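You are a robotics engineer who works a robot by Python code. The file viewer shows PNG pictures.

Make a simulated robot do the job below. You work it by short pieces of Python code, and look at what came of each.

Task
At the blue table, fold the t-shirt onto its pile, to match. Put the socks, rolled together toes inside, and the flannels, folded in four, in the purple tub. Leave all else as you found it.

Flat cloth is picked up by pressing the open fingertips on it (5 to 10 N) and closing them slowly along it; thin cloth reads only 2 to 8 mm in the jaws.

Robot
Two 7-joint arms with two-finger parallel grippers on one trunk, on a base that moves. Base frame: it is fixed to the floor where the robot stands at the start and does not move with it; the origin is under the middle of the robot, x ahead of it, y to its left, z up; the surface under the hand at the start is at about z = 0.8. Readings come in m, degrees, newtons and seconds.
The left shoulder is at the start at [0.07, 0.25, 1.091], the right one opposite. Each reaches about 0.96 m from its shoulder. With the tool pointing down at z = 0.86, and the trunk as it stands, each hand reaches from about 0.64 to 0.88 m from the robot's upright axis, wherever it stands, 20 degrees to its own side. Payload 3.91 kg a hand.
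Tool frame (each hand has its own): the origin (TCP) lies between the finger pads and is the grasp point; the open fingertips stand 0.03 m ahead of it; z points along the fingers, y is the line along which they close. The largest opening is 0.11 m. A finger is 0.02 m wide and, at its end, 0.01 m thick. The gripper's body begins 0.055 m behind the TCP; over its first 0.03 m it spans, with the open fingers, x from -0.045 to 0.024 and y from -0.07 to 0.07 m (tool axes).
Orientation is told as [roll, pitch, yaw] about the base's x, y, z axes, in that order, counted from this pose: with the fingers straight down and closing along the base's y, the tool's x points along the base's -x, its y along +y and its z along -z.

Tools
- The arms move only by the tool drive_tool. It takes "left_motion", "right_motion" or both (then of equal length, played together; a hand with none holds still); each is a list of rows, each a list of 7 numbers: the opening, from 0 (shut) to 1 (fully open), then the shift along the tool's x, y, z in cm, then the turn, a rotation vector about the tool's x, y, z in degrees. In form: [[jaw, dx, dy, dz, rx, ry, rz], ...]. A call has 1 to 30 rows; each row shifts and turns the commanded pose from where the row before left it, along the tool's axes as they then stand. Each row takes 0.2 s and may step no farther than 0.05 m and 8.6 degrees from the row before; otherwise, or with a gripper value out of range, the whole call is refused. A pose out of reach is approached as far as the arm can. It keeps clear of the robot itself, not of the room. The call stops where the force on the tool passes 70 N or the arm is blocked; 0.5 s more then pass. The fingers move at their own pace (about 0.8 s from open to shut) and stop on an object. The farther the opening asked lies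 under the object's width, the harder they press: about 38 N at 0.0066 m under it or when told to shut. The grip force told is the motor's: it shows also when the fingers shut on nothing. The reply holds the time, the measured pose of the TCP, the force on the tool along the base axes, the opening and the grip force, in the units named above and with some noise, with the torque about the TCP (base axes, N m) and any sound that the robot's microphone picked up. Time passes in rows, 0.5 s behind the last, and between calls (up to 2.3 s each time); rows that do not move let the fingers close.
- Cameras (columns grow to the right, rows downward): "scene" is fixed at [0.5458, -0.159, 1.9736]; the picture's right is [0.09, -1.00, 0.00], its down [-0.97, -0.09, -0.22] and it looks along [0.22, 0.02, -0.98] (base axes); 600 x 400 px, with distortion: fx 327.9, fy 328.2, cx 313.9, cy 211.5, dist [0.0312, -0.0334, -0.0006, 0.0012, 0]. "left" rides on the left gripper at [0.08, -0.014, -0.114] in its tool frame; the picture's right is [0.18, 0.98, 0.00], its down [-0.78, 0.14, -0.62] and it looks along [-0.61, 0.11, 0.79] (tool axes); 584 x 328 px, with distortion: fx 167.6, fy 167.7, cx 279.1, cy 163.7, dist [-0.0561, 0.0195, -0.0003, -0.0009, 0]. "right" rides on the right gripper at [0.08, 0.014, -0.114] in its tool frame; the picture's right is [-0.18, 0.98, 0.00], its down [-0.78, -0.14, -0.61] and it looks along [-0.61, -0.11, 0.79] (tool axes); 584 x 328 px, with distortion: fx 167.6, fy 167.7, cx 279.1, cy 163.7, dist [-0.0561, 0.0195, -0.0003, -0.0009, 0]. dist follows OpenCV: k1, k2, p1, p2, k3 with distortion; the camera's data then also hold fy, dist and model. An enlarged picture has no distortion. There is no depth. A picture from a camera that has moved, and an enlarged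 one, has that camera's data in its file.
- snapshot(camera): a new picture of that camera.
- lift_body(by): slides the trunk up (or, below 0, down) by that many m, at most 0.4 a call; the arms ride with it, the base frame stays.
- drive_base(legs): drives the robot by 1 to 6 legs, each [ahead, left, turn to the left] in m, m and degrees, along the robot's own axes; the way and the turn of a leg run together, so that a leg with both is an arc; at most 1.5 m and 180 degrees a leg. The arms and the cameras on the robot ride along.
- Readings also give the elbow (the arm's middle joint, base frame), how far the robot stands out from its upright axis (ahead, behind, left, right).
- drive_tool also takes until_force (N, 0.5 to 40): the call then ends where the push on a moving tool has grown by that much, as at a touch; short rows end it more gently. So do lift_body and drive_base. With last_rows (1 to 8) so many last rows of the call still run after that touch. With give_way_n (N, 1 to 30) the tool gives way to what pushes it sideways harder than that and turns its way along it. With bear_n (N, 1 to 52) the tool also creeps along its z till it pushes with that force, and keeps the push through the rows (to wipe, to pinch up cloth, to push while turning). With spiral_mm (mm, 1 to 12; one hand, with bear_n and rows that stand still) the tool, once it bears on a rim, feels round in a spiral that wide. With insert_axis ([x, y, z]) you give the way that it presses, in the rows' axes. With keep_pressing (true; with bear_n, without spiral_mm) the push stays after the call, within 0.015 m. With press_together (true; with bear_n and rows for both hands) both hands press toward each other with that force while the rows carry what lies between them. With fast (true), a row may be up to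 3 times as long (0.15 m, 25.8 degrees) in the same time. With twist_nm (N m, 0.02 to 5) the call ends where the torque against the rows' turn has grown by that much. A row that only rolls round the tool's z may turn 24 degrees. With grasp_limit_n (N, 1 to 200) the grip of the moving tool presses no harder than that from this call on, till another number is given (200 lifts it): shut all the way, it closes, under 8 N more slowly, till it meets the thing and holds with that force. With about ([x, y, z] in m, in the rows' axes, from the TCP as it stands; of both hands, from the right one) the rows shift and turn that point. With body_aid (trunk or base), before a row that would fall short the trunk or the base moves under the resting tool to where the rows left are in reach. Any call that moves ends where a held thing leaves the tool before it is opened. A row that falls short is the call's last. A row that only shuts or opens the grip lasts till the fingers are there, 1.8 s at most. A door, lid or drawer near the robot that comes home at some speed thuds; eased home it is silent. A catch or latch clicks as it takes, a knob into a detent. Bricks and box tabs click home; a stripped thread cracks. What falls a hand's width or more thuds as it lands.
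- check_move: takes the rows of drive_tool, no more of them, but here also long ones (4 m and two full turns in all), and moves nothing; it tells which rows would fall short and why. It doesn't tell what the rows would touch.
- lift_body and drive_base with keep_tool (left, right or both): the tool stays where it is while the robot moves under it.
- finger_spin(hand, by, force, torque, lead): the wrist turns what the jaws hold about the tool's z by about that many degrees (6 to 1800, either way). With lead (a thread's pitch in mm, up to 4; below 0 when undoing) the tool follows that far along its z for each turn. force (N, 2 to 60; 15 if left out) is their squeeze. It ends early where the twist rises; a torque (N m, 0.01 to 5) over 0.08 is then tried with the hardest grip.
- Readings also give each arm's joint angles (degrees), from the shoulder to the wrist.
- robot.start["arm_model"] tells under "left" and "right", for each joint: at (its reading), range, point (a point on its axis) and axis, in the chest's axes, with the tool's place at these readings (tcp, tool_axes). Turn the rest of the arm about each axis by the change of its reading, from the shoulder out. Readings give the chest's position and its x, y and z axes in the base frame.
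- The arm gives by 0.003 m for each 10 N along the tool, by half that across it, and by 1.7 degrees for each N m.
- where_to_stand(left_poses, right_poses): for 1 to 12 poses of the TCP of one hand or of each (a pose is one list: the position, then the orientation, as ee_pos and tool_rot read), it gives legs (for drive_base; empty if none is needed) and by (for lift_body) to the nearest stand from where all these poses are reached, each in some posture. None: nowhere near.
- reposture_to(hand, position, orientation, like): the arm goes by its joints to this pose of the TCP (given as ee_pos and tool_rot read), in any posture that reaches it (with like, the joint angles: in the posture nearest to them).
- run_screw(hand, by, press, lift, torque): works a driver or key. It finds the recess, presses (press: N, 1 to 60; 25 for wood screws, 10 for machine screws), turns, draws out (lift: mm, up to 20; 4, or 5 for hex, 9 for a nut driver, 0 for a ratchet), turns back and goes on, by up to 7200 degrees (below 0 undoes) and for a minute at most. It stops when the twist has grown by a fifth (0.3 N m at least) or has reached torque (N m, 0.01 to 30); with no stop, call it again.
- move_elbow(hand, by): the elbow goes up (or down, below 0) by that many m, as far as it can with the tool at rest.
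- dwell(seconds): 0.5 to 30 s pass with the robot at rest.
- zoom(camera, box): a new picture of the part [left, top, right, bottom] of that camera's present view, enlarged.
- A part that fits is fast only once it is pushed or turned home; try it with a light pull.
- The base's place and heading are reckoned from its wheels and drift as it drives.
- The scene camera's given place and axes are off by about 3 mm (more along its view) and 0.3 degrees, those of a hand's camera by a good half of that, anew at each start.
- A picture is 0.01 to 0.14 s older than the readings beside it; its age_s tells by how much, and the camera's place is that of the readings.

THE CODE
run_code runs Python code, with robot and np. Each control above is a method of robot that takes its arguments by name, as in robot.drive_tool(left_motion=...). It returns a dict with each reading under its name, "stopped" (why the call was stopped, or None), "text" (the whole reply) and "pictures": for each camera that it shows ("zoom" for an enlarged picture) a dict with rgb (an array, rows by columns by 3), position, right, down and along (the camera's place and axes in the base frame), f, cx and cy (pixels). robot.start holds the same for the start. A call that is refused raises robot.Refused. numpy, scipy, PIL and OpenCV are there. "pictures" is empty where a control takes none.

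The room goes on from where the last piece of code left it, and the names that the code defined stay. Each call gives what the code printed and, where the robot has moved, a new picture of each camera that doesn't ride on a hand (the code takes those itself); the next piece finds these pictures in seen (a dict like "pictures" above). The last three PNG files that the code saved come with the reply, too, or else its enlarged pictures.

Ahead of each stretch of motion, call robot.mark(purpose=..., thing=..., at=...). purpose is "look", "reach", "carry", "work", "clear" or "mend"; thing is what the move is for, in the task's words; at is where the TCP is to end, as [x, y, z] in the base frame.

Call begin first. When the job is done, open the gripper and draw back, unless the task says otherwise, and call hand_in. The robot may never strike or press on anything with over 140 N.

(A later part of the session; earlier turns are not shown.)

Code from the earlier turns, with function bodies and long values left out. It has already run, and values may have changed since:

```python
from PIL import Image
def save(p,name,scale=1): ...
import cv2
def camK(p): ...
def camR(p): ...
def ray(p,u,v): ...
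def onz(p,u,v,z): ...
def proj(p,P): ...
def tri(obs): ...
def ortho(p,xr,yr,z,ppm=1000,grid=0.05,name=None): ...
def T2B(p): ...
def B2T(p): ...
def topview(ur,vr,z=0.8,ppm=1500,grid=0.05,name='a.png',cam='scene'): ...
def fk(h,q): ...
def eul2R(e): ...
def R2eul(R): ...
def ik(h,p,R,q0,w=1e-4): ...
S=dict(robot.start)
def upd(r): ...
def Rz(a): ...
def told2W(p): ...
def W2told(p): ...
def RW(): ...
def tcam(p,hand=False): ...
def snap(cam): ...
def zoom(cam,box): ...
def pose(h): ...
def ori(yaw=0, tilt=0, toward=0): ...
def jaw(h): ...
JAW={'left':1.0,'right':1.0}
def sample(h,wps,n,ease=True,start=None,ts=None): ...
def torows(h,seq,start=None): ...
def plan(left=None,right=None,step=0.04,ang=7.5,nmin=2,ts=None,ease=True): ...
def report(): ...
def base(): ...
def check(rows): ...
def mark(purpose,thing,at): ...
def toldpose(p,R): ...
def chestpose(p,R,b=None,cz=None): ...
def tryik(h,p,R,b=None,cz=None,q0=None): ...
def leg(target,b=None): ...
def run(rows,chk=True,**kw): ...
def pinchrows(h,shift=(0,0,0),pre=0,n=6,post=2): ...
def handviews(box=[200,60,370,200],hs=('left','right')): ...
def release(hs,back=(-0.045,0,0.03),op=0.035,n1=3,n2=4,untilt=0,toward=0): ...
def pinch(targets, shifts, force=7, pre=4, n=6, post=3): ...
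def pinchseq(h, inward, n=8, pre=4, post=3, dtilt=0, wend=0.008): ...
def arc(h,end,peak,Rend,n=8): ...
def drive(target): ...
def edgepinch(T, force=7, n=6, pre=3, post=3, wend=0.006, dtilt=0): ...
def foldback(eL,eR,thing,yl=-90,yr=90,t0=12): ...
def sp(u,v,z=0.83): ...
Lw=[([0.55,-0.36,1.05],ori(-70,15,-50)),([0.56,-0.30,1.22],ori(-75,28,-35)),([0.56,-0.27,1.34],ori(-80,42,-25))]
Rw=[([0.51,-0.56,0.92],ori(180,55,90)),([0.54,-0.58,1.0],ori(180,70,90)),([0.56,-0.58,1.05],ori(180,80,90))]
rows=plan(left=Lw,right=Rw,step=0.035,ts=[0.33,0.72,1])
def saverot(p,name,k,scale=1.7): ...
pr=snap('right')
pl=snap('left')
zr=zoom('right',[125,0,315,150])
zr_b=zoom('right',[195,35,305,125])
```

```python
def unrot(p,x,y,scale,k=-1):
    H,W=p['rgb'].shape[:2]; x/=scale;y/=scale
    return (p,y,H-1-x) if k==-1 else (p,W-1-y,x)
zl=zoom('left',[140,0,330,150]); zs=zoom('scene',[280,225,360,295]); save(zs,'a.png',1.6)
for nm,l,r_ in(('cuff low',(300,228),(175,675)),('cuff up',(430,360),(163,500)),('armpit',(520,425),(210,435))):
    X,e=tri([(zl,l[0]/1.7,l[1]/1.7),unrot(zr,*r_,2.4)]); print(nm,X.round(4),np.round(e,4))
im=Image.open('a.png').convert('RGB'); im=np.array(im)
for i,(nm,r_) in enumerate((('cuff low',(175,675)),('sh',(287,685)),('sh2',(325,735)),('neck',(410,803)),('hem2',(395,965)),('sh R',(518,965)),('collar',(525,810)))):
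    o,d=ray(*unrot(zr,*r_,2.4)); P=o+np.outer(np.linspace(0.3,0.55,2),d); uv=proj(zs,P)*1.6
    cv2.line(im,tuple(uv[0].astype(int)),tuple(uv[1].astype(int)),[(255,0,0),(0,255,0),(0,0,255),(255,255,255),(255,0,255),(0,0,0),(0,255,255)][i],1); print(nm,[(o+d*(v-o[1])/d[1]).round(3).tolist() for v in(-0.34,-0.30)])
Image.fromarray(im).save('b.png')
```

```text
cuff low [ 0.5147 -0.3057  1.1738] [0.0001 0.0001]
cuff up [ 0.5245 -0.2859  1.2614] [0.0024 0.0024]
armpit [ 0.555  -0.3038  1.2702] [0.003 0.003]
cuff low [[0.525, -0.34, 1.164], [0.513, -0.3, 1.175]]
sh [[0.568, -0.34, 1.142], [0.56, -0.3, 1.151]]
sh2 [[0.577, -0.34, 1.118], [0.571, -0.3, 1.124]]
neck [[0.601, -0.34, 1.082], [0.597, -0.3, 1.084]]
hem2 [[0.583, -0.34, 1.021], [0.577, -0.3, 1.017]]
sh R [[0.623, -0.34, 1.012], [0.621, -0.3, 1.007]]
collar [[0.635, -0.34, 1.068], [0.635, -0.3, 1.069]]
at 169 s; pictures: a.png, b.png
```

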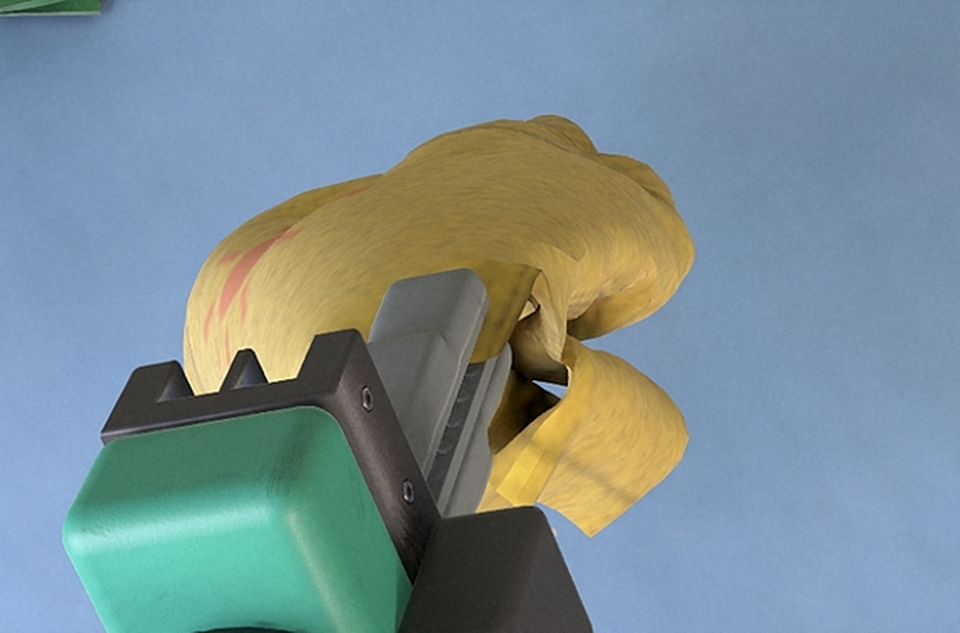

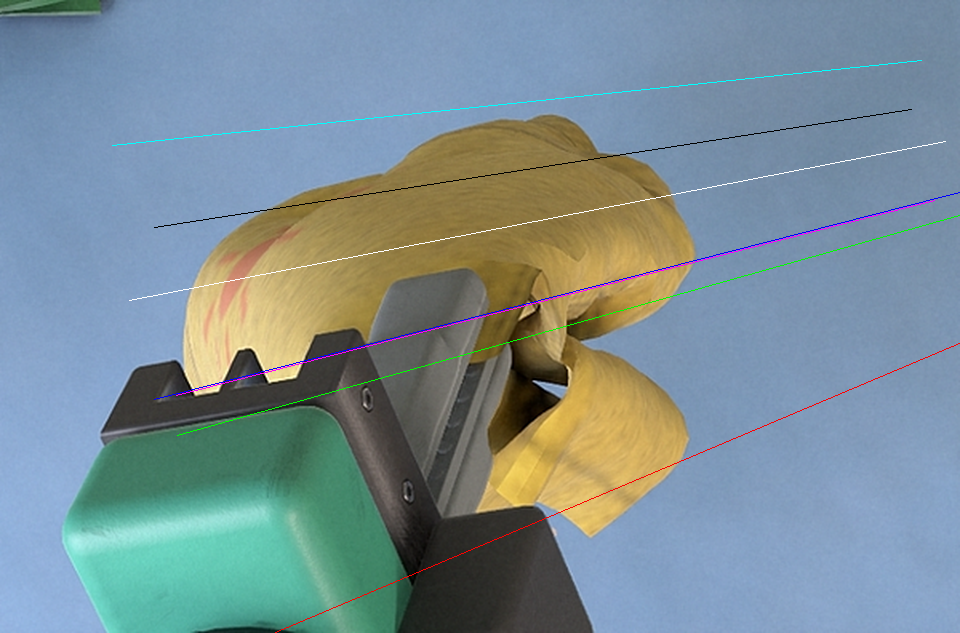

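```python
for t in(90,100,110):
    qq,e,el=tryik('right',[0.583,-0.32,1.125],ori(90,t,90),q0=S['right_joint angles']); print(t,qq.round(),round(e,4),el.round(2))
mark('reach','t-shirt',[0.583,-0.32,1.125])
rows=plan(right=[([0.575,-0.50,1.095],ori(125,92,90)),([0.583,-0.42,1.115],ori(90,100,90),0.06/0.11)])
print(len(rows['right']),check(rows)); run(rows); report()
zr4=zoom('right',[170,0,390,170]); saverot(zr4,'a.png',2,1.7)
zs=zoom('scene',[280,225,400,305]); save(zs,'b.png',1.6)
```

```text
90 [ 67.  25. -62.  75. 146. -49. -76.] 0.0 [ 0.29 -0.77  1.06]
100 [ 62.  23. -58.  73. 154. -50. -85.] 0.0 [ 0.29 -0.76  1.03]
110 [ 56.  20. -52.  71. 159. -52. -93.] 0.0 [ 0.28 -0.73  1.  ]
16 every row is in reach
left tip [ 0.5584 -0.2684  1.3397] eul [ 36.5 -22.7 -87.6] w 0.0038 F [-1.2, 0.0, 0.0] elb [0.28 0.09 1.32] q [109, 32, -69, 92, 82, -86, -18]
right tip [ 0.5832 -0.42    1.1153] eul [179.  -80.3 -89.1] w 0.0603 F [-1.8, 0.5, 1.1] elb [ 0.25 -0.78  0.99] q [52, 27, -40, 76, 141, -62, -76]
t 173.2 base [-0.113 -0.361 -0.45 ] chest z 1.1967 stopped None
at 173 s; pictures: scene, a.png, b.png
```

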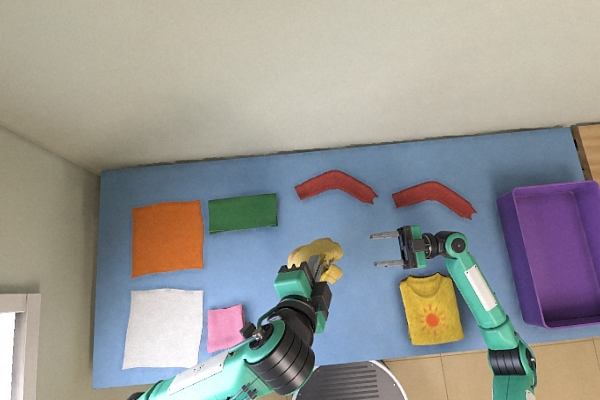

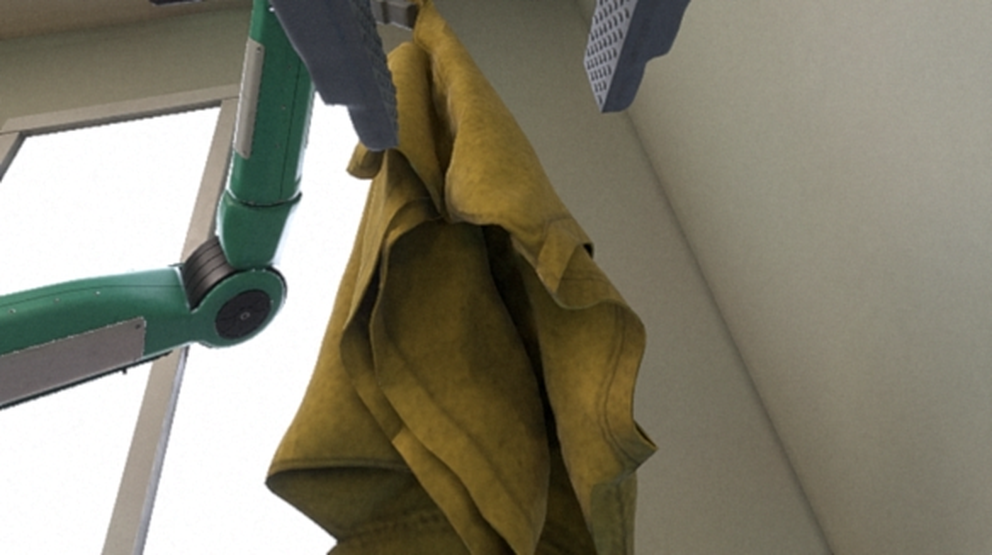

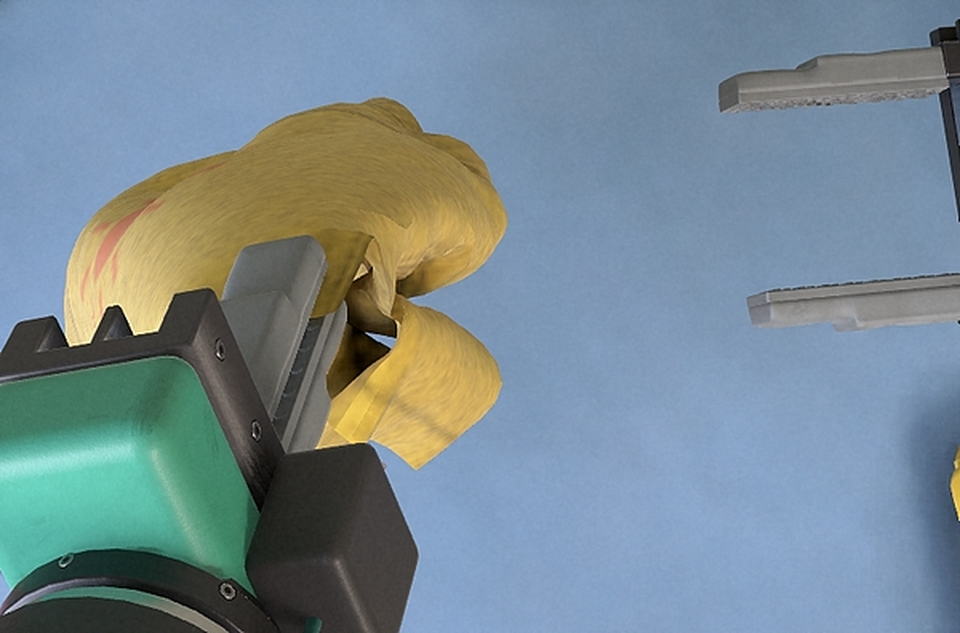

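```python
def un2(p,x,y,s):
    H,W=p['rgb'].shape[:2]; return (p,W-1-x/s,H-1-y/s)
for nm,a,b_ in(('valley',(287,685),(445,217)),('neck',(410,803),(553,300)),('collar',(525,810),(645,330)),('band top',(483,712),(590,245)),('neckR',(528,888),(657,448)),('fold',(185,915),(266,480)),('hemkink',(280,887),(392,440)),('cuff low',(175,675),(348,172))):
    X,e=tri([unrot(zr,*a,2.4),un2(zr4,*b_,1.7)]); print(nm,X.round(4),np.round(e,4))
for px in((470,222),(500,226),(520,245)):
    o,d=ray(*un2(zr4,*px,1.7)); print(px,[(o+d*(v-o[1])/d[1]).round(3).tolist() for v in(-0.345,-0.33)])
```

```text
valley [ 0.5563 -0.2742  1.1559] [0.0011 0.0011]
neck [ 0.5984 -0.3296  1.0836] [0.0016 0.0016]
collar [ 0.6335 -0.3146  1.0703] [0.0022 0.0022]
band top [ 0.6264 -0.299   1.1134] [0.0026 0.0026]
neckR [ 0.6292 -0.2875  1.0384] [0.0014 0.0014]
fold [ 0.4749 -0.2634  1.0613] [0.0026 0.0026]
hemkink [ 0.5261 -0.2622  1.0643] [0.0026 0.0026]
cuff low [ 0.512  -0.302   1.1751] [0.0015 0.0015]
(470, 222) [[0.57, -0.345, 1.114], [0.57, -0.33, 1.122]]
(500, 226) [[0.581, -0.345, 1.11], [0.582, -0.33, 1.118]]
(520, 245) [[0.588, -0.345, 1.101], [0.589, -0.33, 1.108]]
at 173 s; pictures: none, as the robot has not moved
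```

```python
run(plan(right=[([0.581,-0.36,1.117],ori(90,106,90)),([0.580,-0.323,1.128],ori(90,108,90),0.055/0.11)],step=0.025))
run({'right':[[JAW['right']*s,0,0,0,0,0,0] for s in(0.7,0.4,0.15,0,0,0)]},chk=False); report(); print(S['right_finger_force'])
zr4=zoom('right',[170,0,390,170]); saverot(zr4,'a.png',2,1.7)
zs=zoom('scene',[280,225,400,305]); save(zs,'b.png',1.6)
```

```text
left tip [ 0.5583 -0.2675  1.3398] eul [ 36.5 -22.7 -87.6] w 0.0038 F [-1.1, -0.3, -0.1] elb [0.28 0.09 1.32] q [109, 32, -69, 92, 82, -86, -18]
right tip [ 0.5802 -0.3233  1.1277] eul [179.1 -72.  -89.4] w 0.0035 F [-1.6, 0.7, 1.2] elb [ 0.26 -0.71  0.96] q [51, 16, -39, 74, 140, -55, -80]
t 182.7 base [-0.113 -0.361 -0.45 ] chest z 1.1968 stopped None
36.8
at 183 s; pictures: scene, a.png, b.png
```

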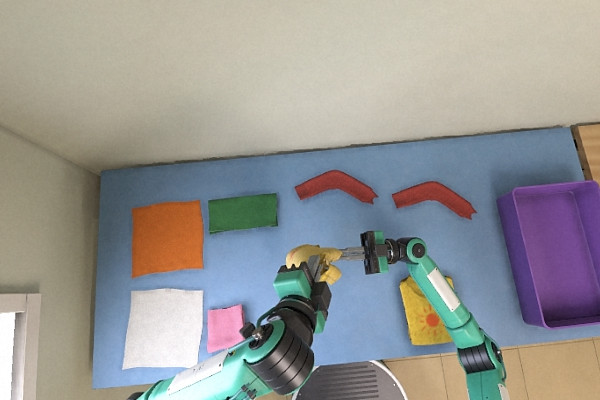

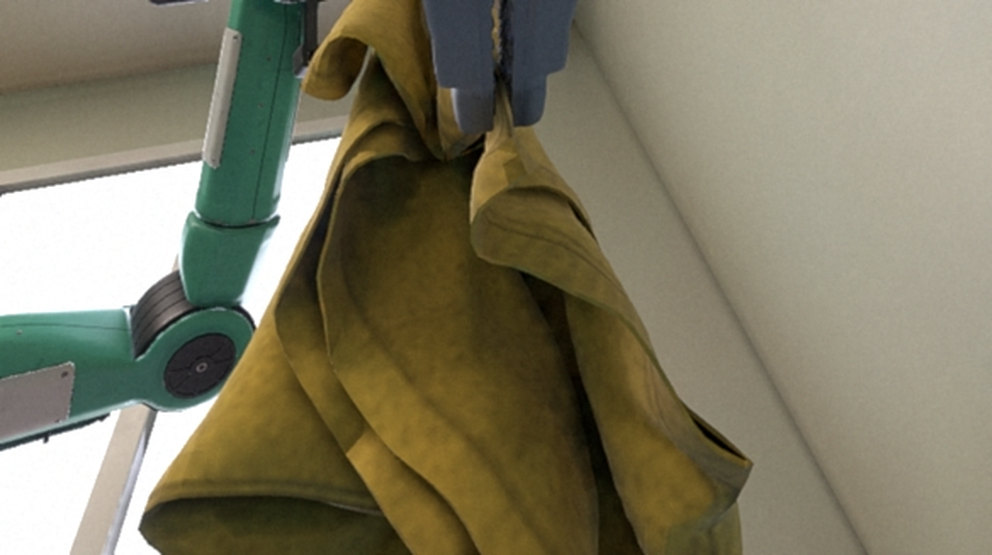

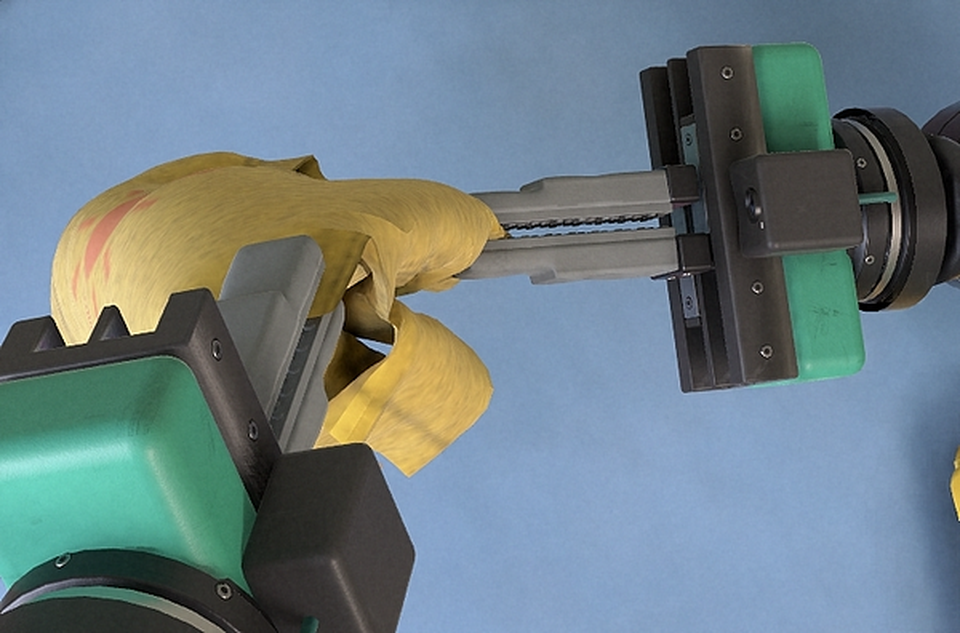

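```python
mark('work','t-shirt',[0.57,-0.38,1.31])
Rw=[([0.578,-0.36,1.21],ori(55,90,90)),([0.57,-0.385,1.29],ori(10,75,90)),([0.57,-0.385,1.31],ori(-35,66,90)),([0.57,-0.385,1.32],ori(-90,60,90))]
Lw=[([0.585,-0.225,1.29],ori(-85,48,-50)),([0.60,-0.22,1.21],ori(-90,58,-75),0),([0.595,-0.18,1.18],ori(-90,64,-85),0.05/0.11),([0.57,-0.12,1.12],ori(-90,72,-90))]
rows=plan(left=Lw,right=Rw,ts=[0.25,0.5,0.72,1],step=0.035,ang=8.3,ease=False)
print(len(rows['left']),check(rows)); run(rows); report()
pl=snap('left'); saverot(pl,'a.png',2)
save(snap('right'),'b.png',1.7)
save(zoom('scene',[250,200,430,330]),'c.png',1.5)
```

```text
26 every row is in reach
left tip [ 0.5685 -0.1217  1.1209] eul [ -0.1 -72.2 -89.6] w 0.0496 F [-1.0, -0.4, 0.5] elb [0.22 0.17 1.09] q [64, 47, -46, 75, 133, -80, -68]
right tip [ 0.5688 -0.3855  1.3199] eul [  0.6  60.1 -89.2] w 0.0032 F [-1.5, 1.4, -0.5] elb [ 0.29 -0.8   1.3 ] q [107, 30, -82, 70, 142, -68, 131]
t 189.1 base [-0.113 -0.361 -0.45 ] chest z 1.1974 stopped None
at 191 s; pictures: scene, a.png, b.png, c.png
```

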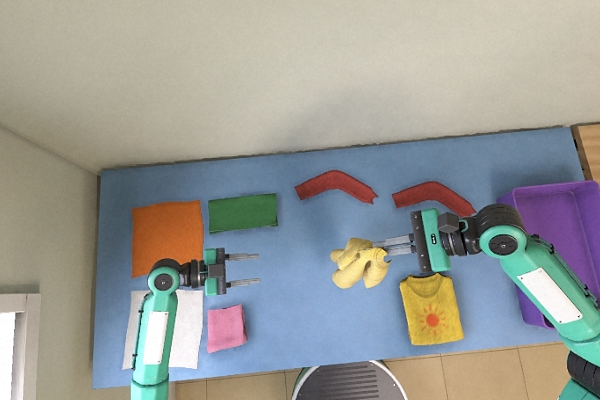

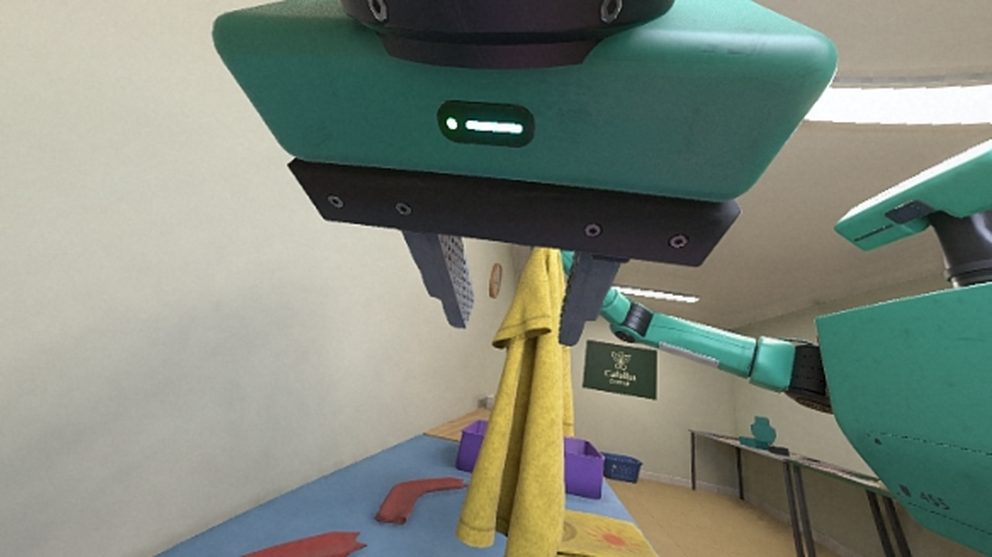

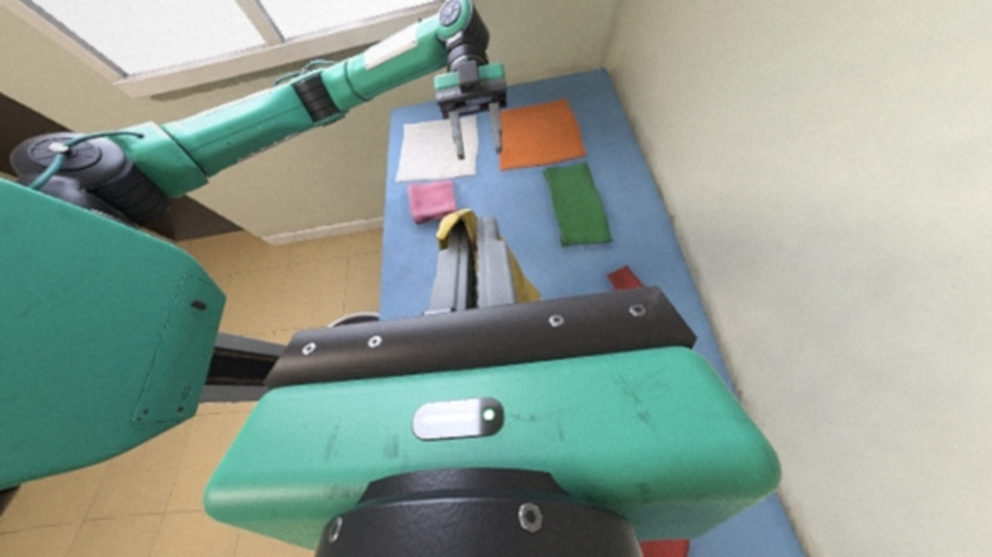

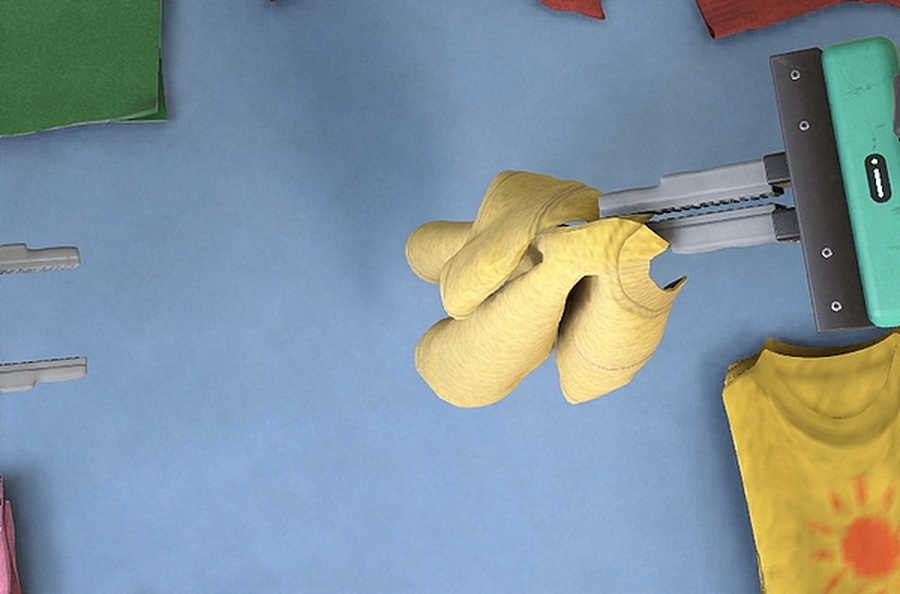

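```python
zs=zoom('scene',[320,228,400,295]); save(zs,'a.png',1.7)
zl=zoom('left',[215,0,335,190]); saverot(zl,'b.png',2,2.4)
```

```text
at 194 s; pictures: a.png, b.png
```

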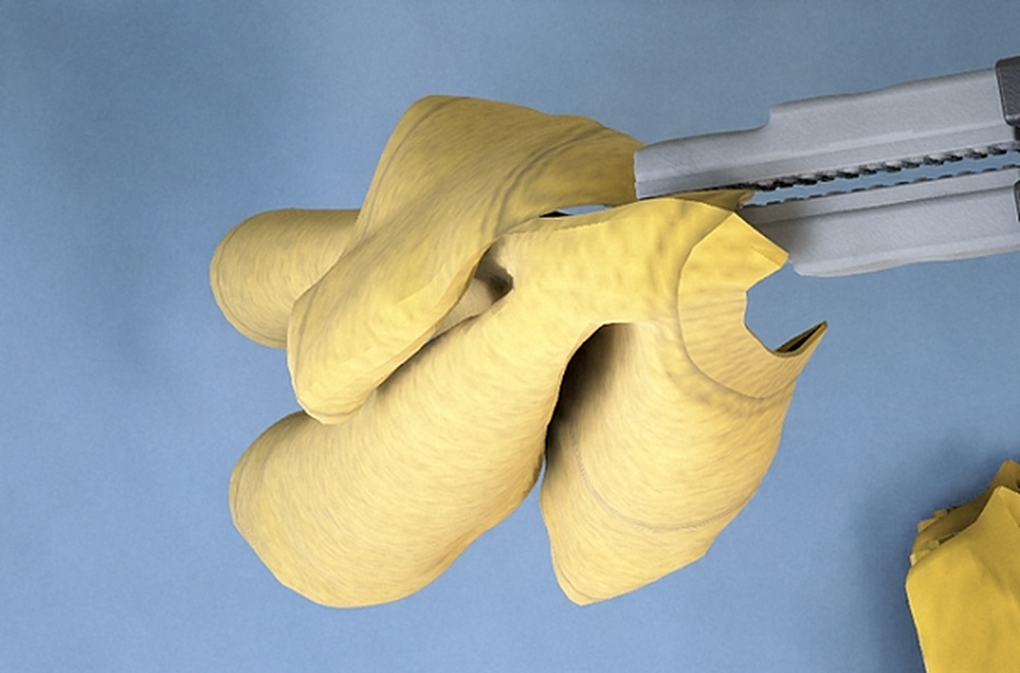

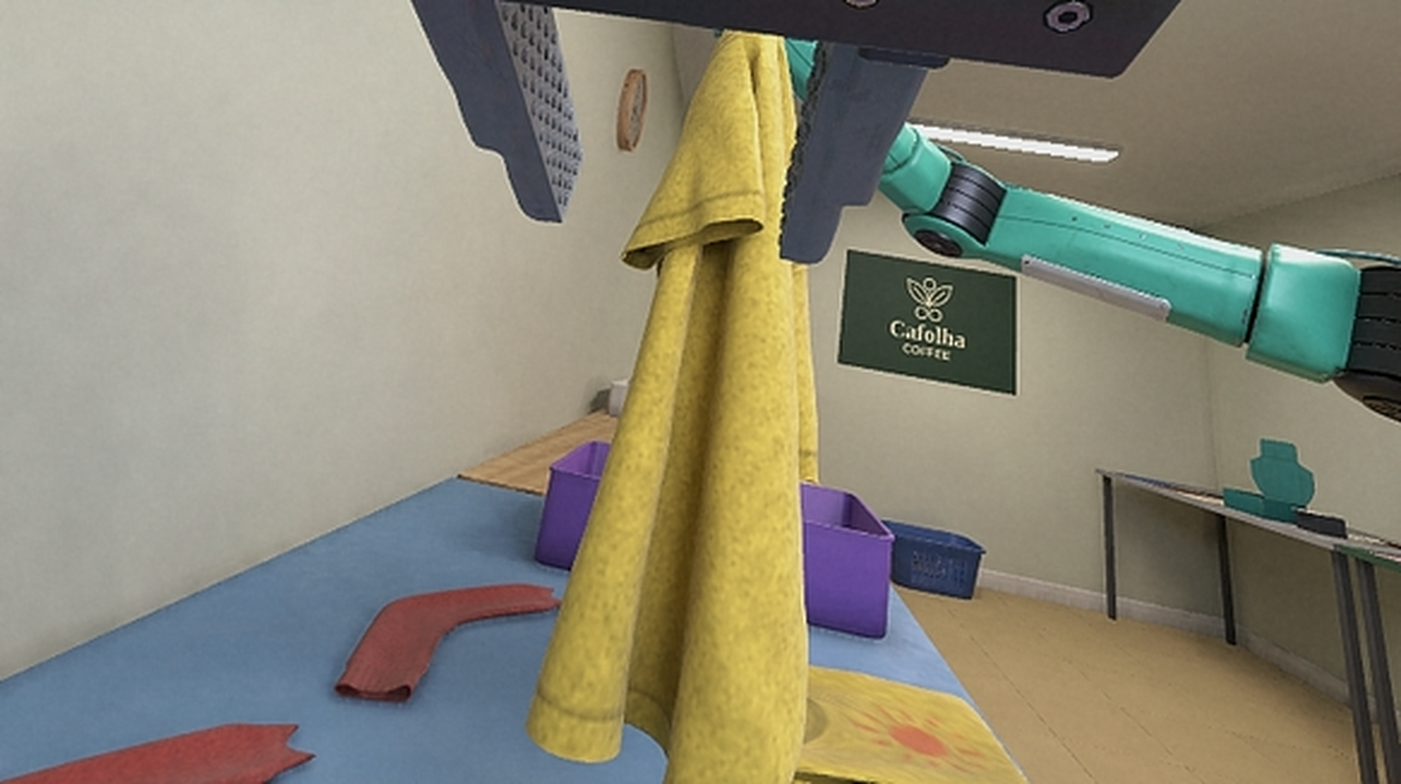

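```python
mark('work','t-shirt',[0.57,-0.36,1.30])
Rw=[([0.57,-0.38,1.315],ori(-30,45,80)),([0.57,-0.37,1.305],ori(30,33,65)),([0.57,-0.36,1.30],ori(90,30,55))]
Lw=[([0.565,-0.14,1.12],ori(-90,76,-90)),([0.56,-0.16,1.12],ori(-90,80,-90)),([0.555,-0.18,1.12],ori(-90,84,-90))]
rows=plan(left=Lw,right=Rw,ts=[0.33,0.66,1],step=0.035,ang=8.3,ease=False)
print(len(rows['left']),check(rows)); run(rows); report()
zs=zoom('scene',[285,215,395,305]); save(zs,'a.png',1.7)
zl=zoom('left',[200,0,350,190]); saverot(zl,'b.png',2,2.2)
save(snap('right'),'c.png',1.7)
```

```text
24 every row is in reach
left tip [ 0.5561 -0.1795  1.1197] eul [ -2.  -83.8 -88. ] w 0.0496 F [-1.4, -0.5, 0.3] elb [0.21 0.16 1.05] q [57, 44, -42, 80, 139, -71, -70]
right tip [ 0.5703 -0.3601  1.3002] eul [-18.5 -24.3  93.9] w 0.0032 F [-1.0, 1.2, -0.8] elb [ 0.31 -0.73  1.34] q [111, 20, -77, 74, 102, -84, -31]
t 199.5 base [-0.113 -0.361 -0.45 ] chest z 1.1965 stopped None
at 202 s; pictures: scene, a.png, b.png, c.png
```

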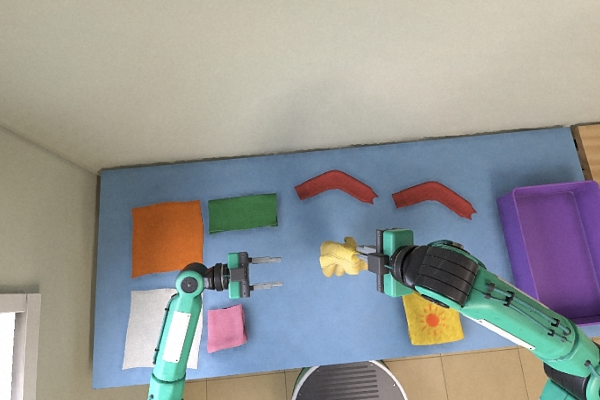

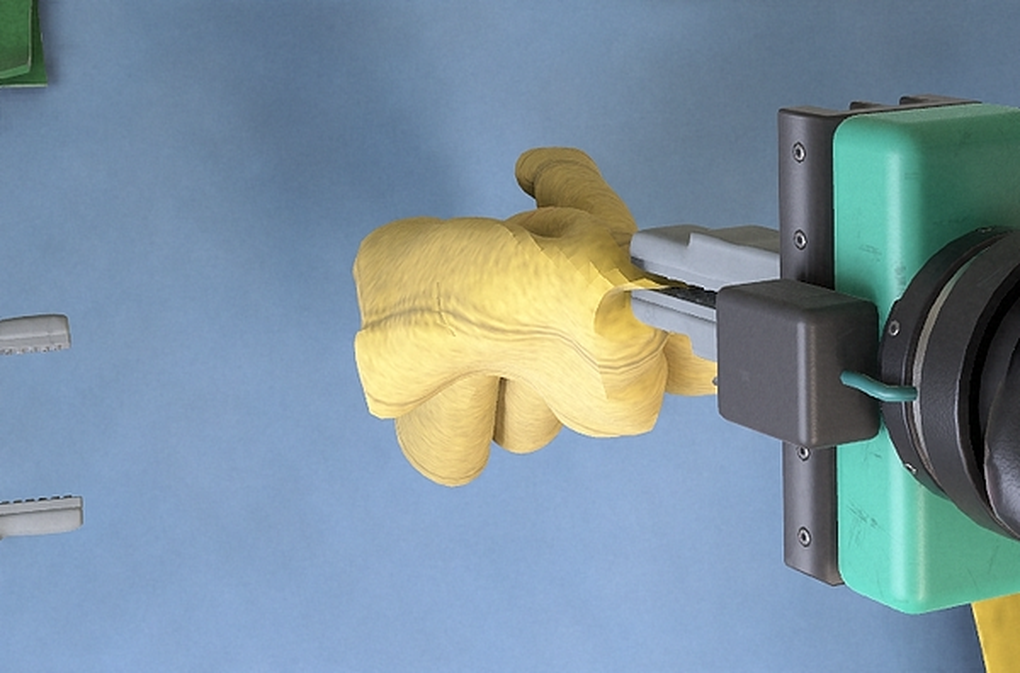

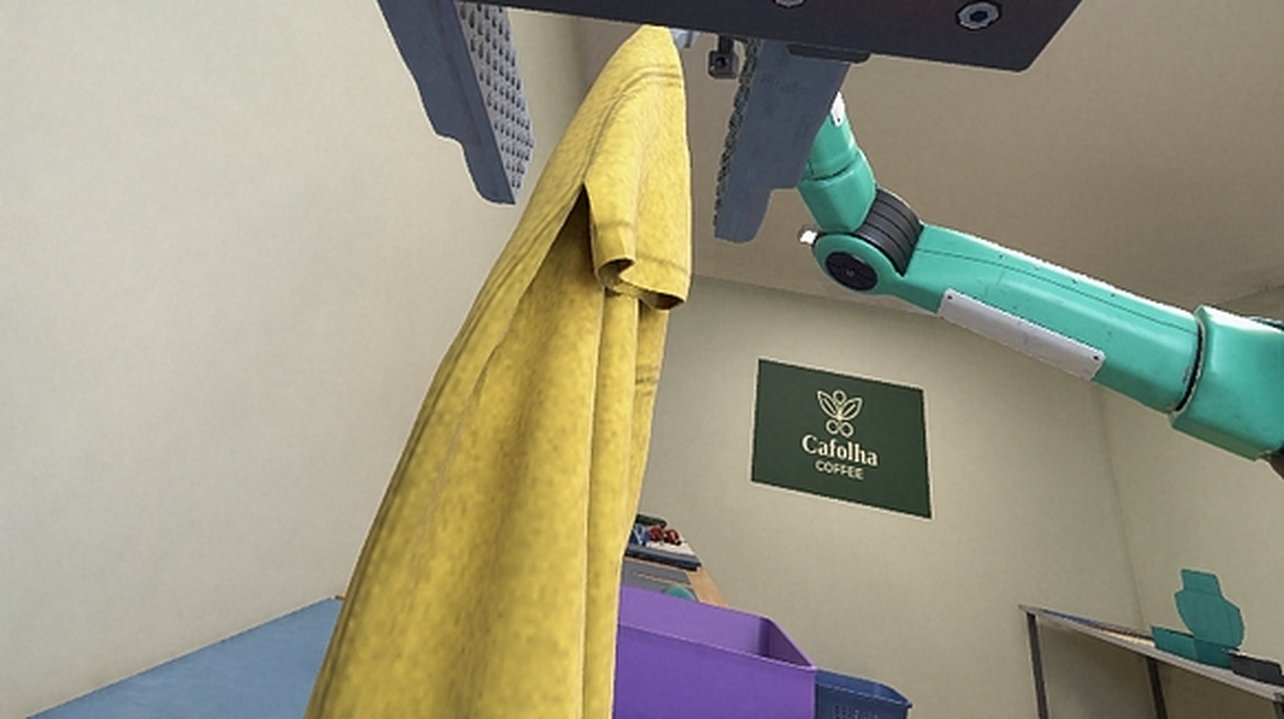

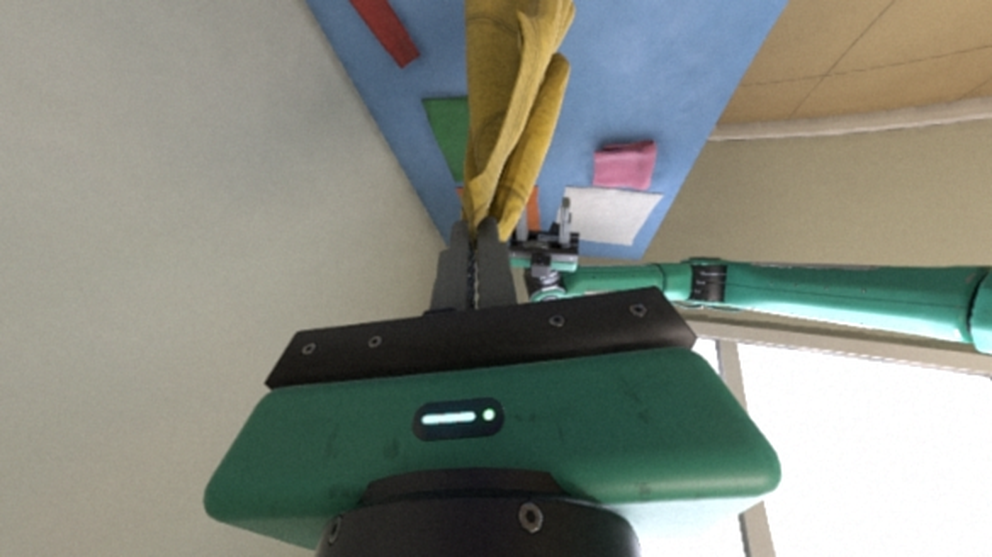

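```python
mark('work','t-shirt',[0.57,-0.36,1.30])
Rw=[([0.57,-0.36,1.30],ori(40,25,35)),([0.57,-0.36,1.30],ori(-10,22,15)),([0.57,-0.36,1.30],ori(-60,22,5))]
Lw=[([0.535,-0.195,1.12],ori(-80,84,-80)),([0.515,-0.21,1.12],ori(-70,84,-70)),([0.495,-0.225,1.12],ori(-60,84,-60))]
rows=plan(left=Lw,right=Rw,ts=[0.33,0.66,1],step=0.035,ang=8.3,ease=False)
print(len(rows['left']),check(rows)); run(rows); report()
zs=zoom('scene',[285,215,395,305]); save(zs,'a.png',1.7)
zl=zoom('left',[200,0,350,190]); saverot(zl,'b.png',2,2.2)
save(snap('right'),'c.png',1.7)
```

```text
18 every row is in reach
left tip [ 0.4947 -0.2247  1.1203] eul [ -0.6 -84.4 -59.3] w 0.0496 F [-2.1, -0.9, 0.9] elb [0.13 0.23 1.09] q [56, 62, -58, 118, 111, -17, -33]
right tip [ 0.5694 -0.3608  1.3013] eul [ 19.9  -9.2 -61.6] w 0.0032 F [-0.6, 0.8, -1.0] elb [ 0.29 -0.67  1.41] q [122, 11, -92, 69, 100, -91, 118]
t 207.0 base [-0.113 -0.361 -0.45 ] chest z 1.1966 stopped None
at 208 s; pictures: scene, a.png, b.png, c.png
```

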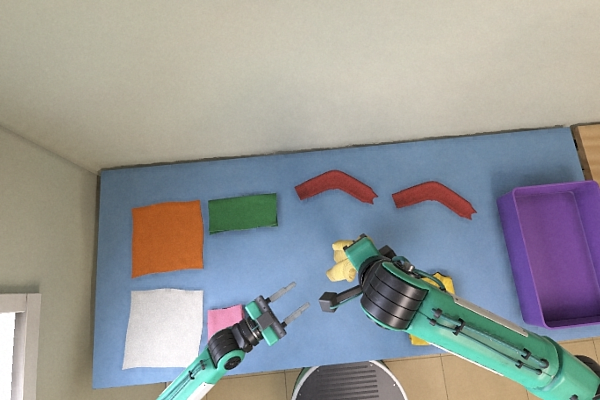

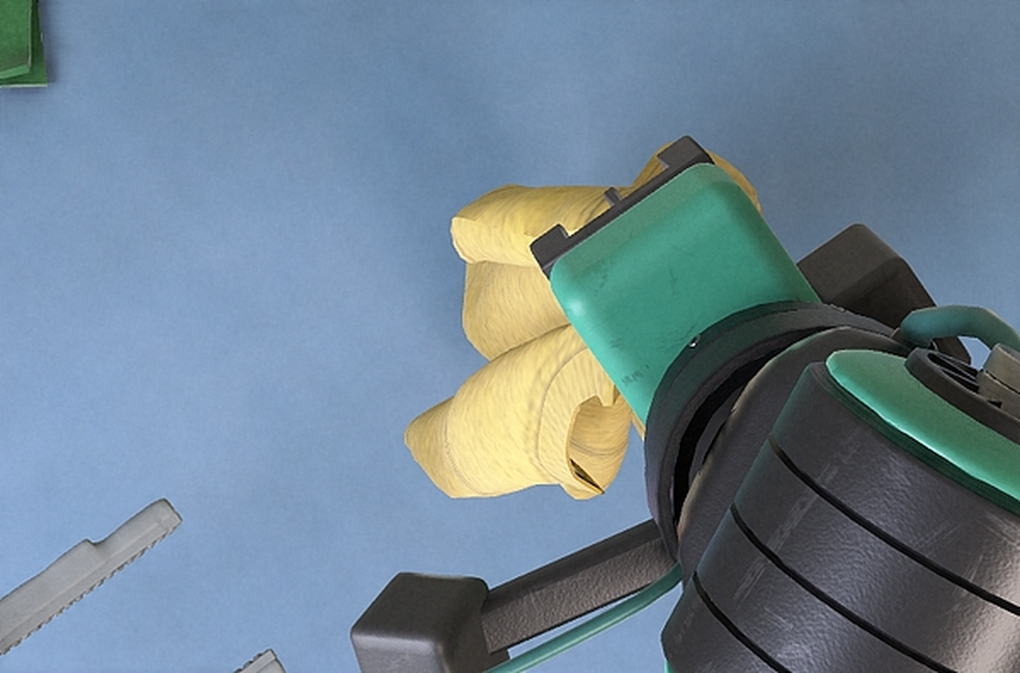

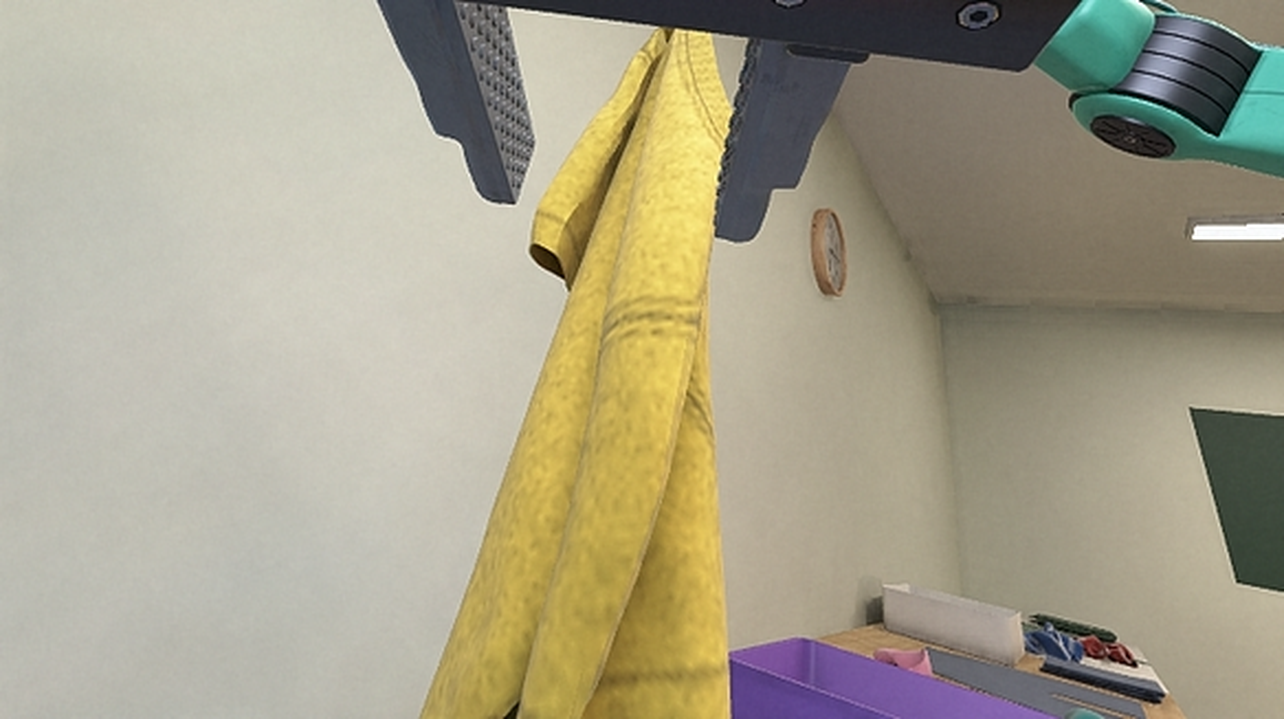

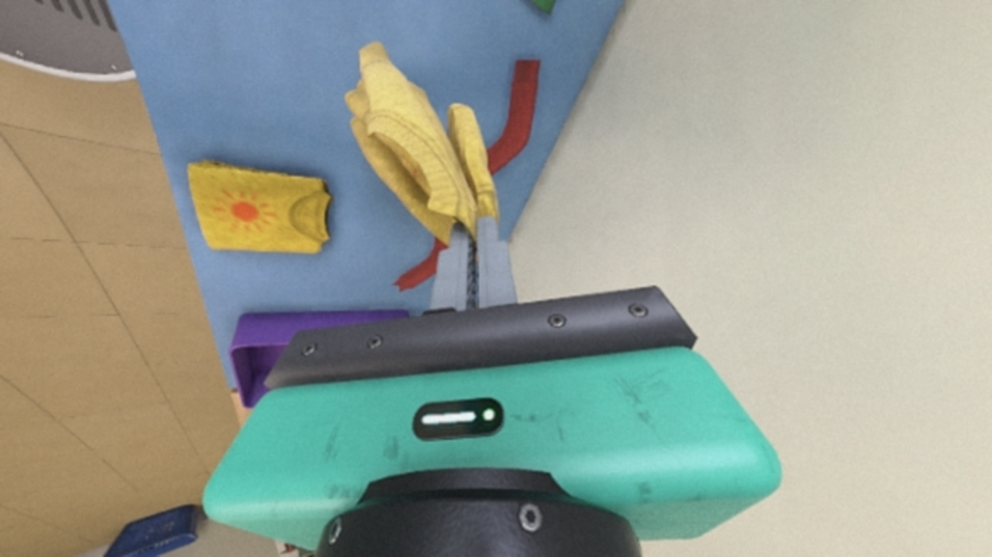

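```python
zr=zoom('right',[185,15,315,145]); save(zr,'a.png',1.7)
for nm,l,s in(('shoulder',(700,320),(500,494)),('seam far',(606,335),(455,405)),('seam apex',(650,318),(441,455))):
    X,e=tri([un2(zl,*l,2.2),(zs,s[0]/1.7,s[1]/1.7)]); print(nm,X.round(4),np.round(e,4))
zl2=zoom('left',[225,30,315,130]); saverot(zl2,'b.png',2,2.0)
zs2=zoom('scene',[320,255,365,290]); save(zs2,'c.png',1.5)
```

```text
shoulder [ 0.513  -0.3198  1.1113] [0.0033 0.0033]
seam far [ 0.5451 -0.3077  1.1006] [0.0039 0.0039]
seam apex [ 0.5264 -0.3021  1.1066] [0.0014 0.0014]
at 208 s; pictures: a.png, b.png, c.png
```

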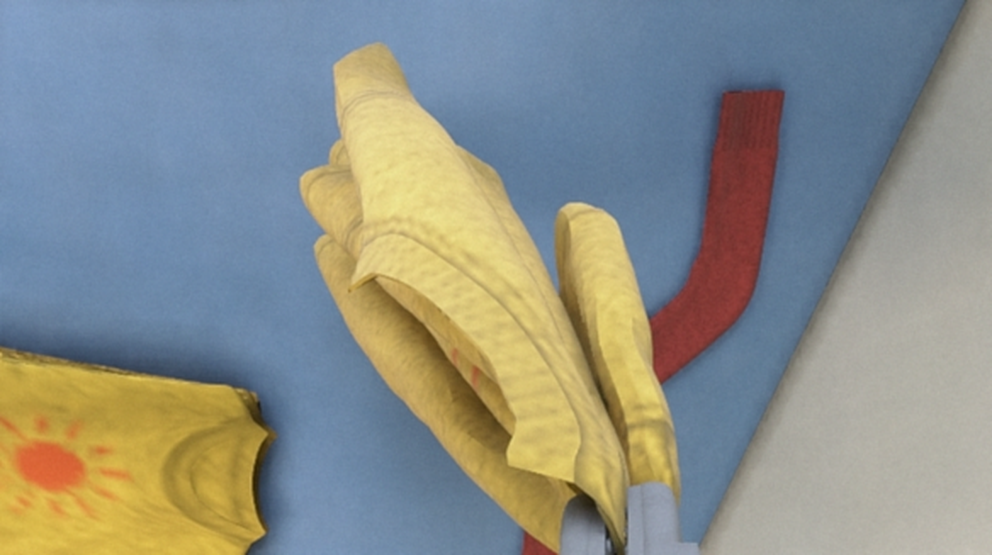

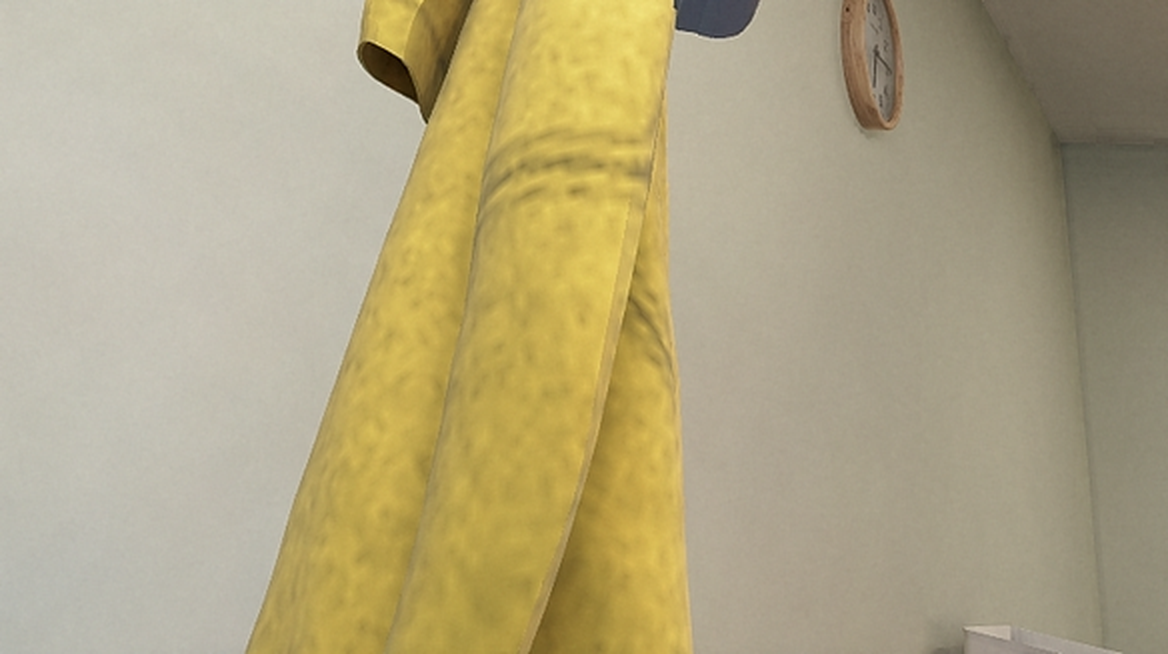

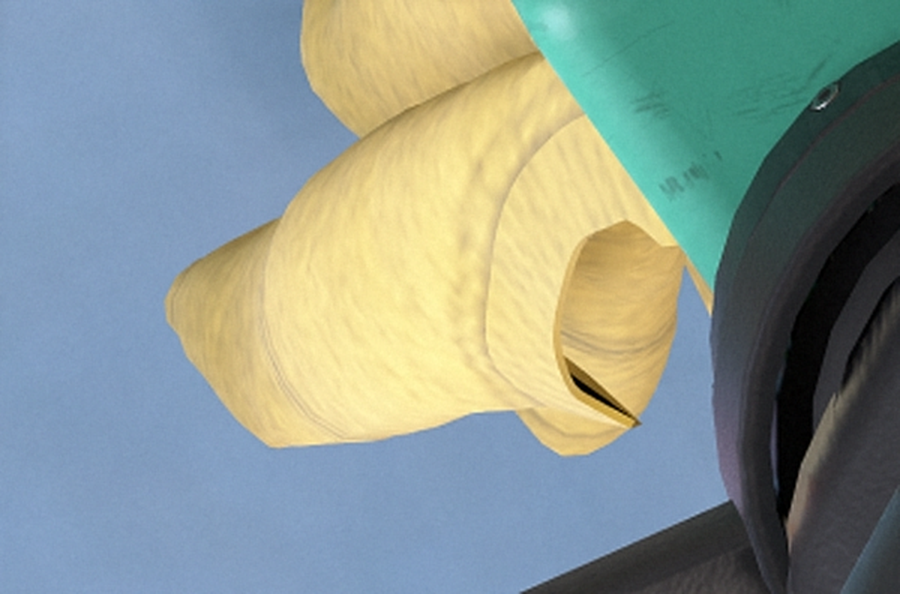

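```python
mark('reach','t-shirt',[0.57,-0.30,1.125])
rows=plan(left=[([0.495,-0.268,1.135],ori(-25,70,-25),0.04/0.11)],right=[([0.572,-0.365,1.30],ori(-104,20,-15))],step=0.03,ang=7)
print(len(rows['left']),check(rows)); run(rows); report()
zs=zoom('scene',[300,225,390,300]); save(zs,'a.png',1.7)
zl=zoom('left',[200,0,350,190]); saverot(zl,'b.png',2,2.2)
zr=zoom('right',[185,15,345,145]); save(zr,'c.png',1.7)
```

```text
8 every row is in reach
left tip [ 0.4945 -0.2676  1.1347] eul [  0.7 -70.  -25.6] w 0.0406 F [-2.3, -0.3, 0.8] elb [0.23 0.15 1.06] q [62, 43, -55, 132, 27, -70, 54]
right tip [ 0.5722 -0.3641  1.2997] eul [  20.1   -0.2 -104.2] w 0.0032 F [-0.2, 0.2, -1.0] elb [ 0.29 -0.64  1.42] q [124, 7, -98, 64, 103, -95, 159]
t 210.3 base [-0.113 -0.361 -0.45 ] chest z 1.1971 stopped None
at 211 s; pictures: scene, a.png, b.png, c.png
```

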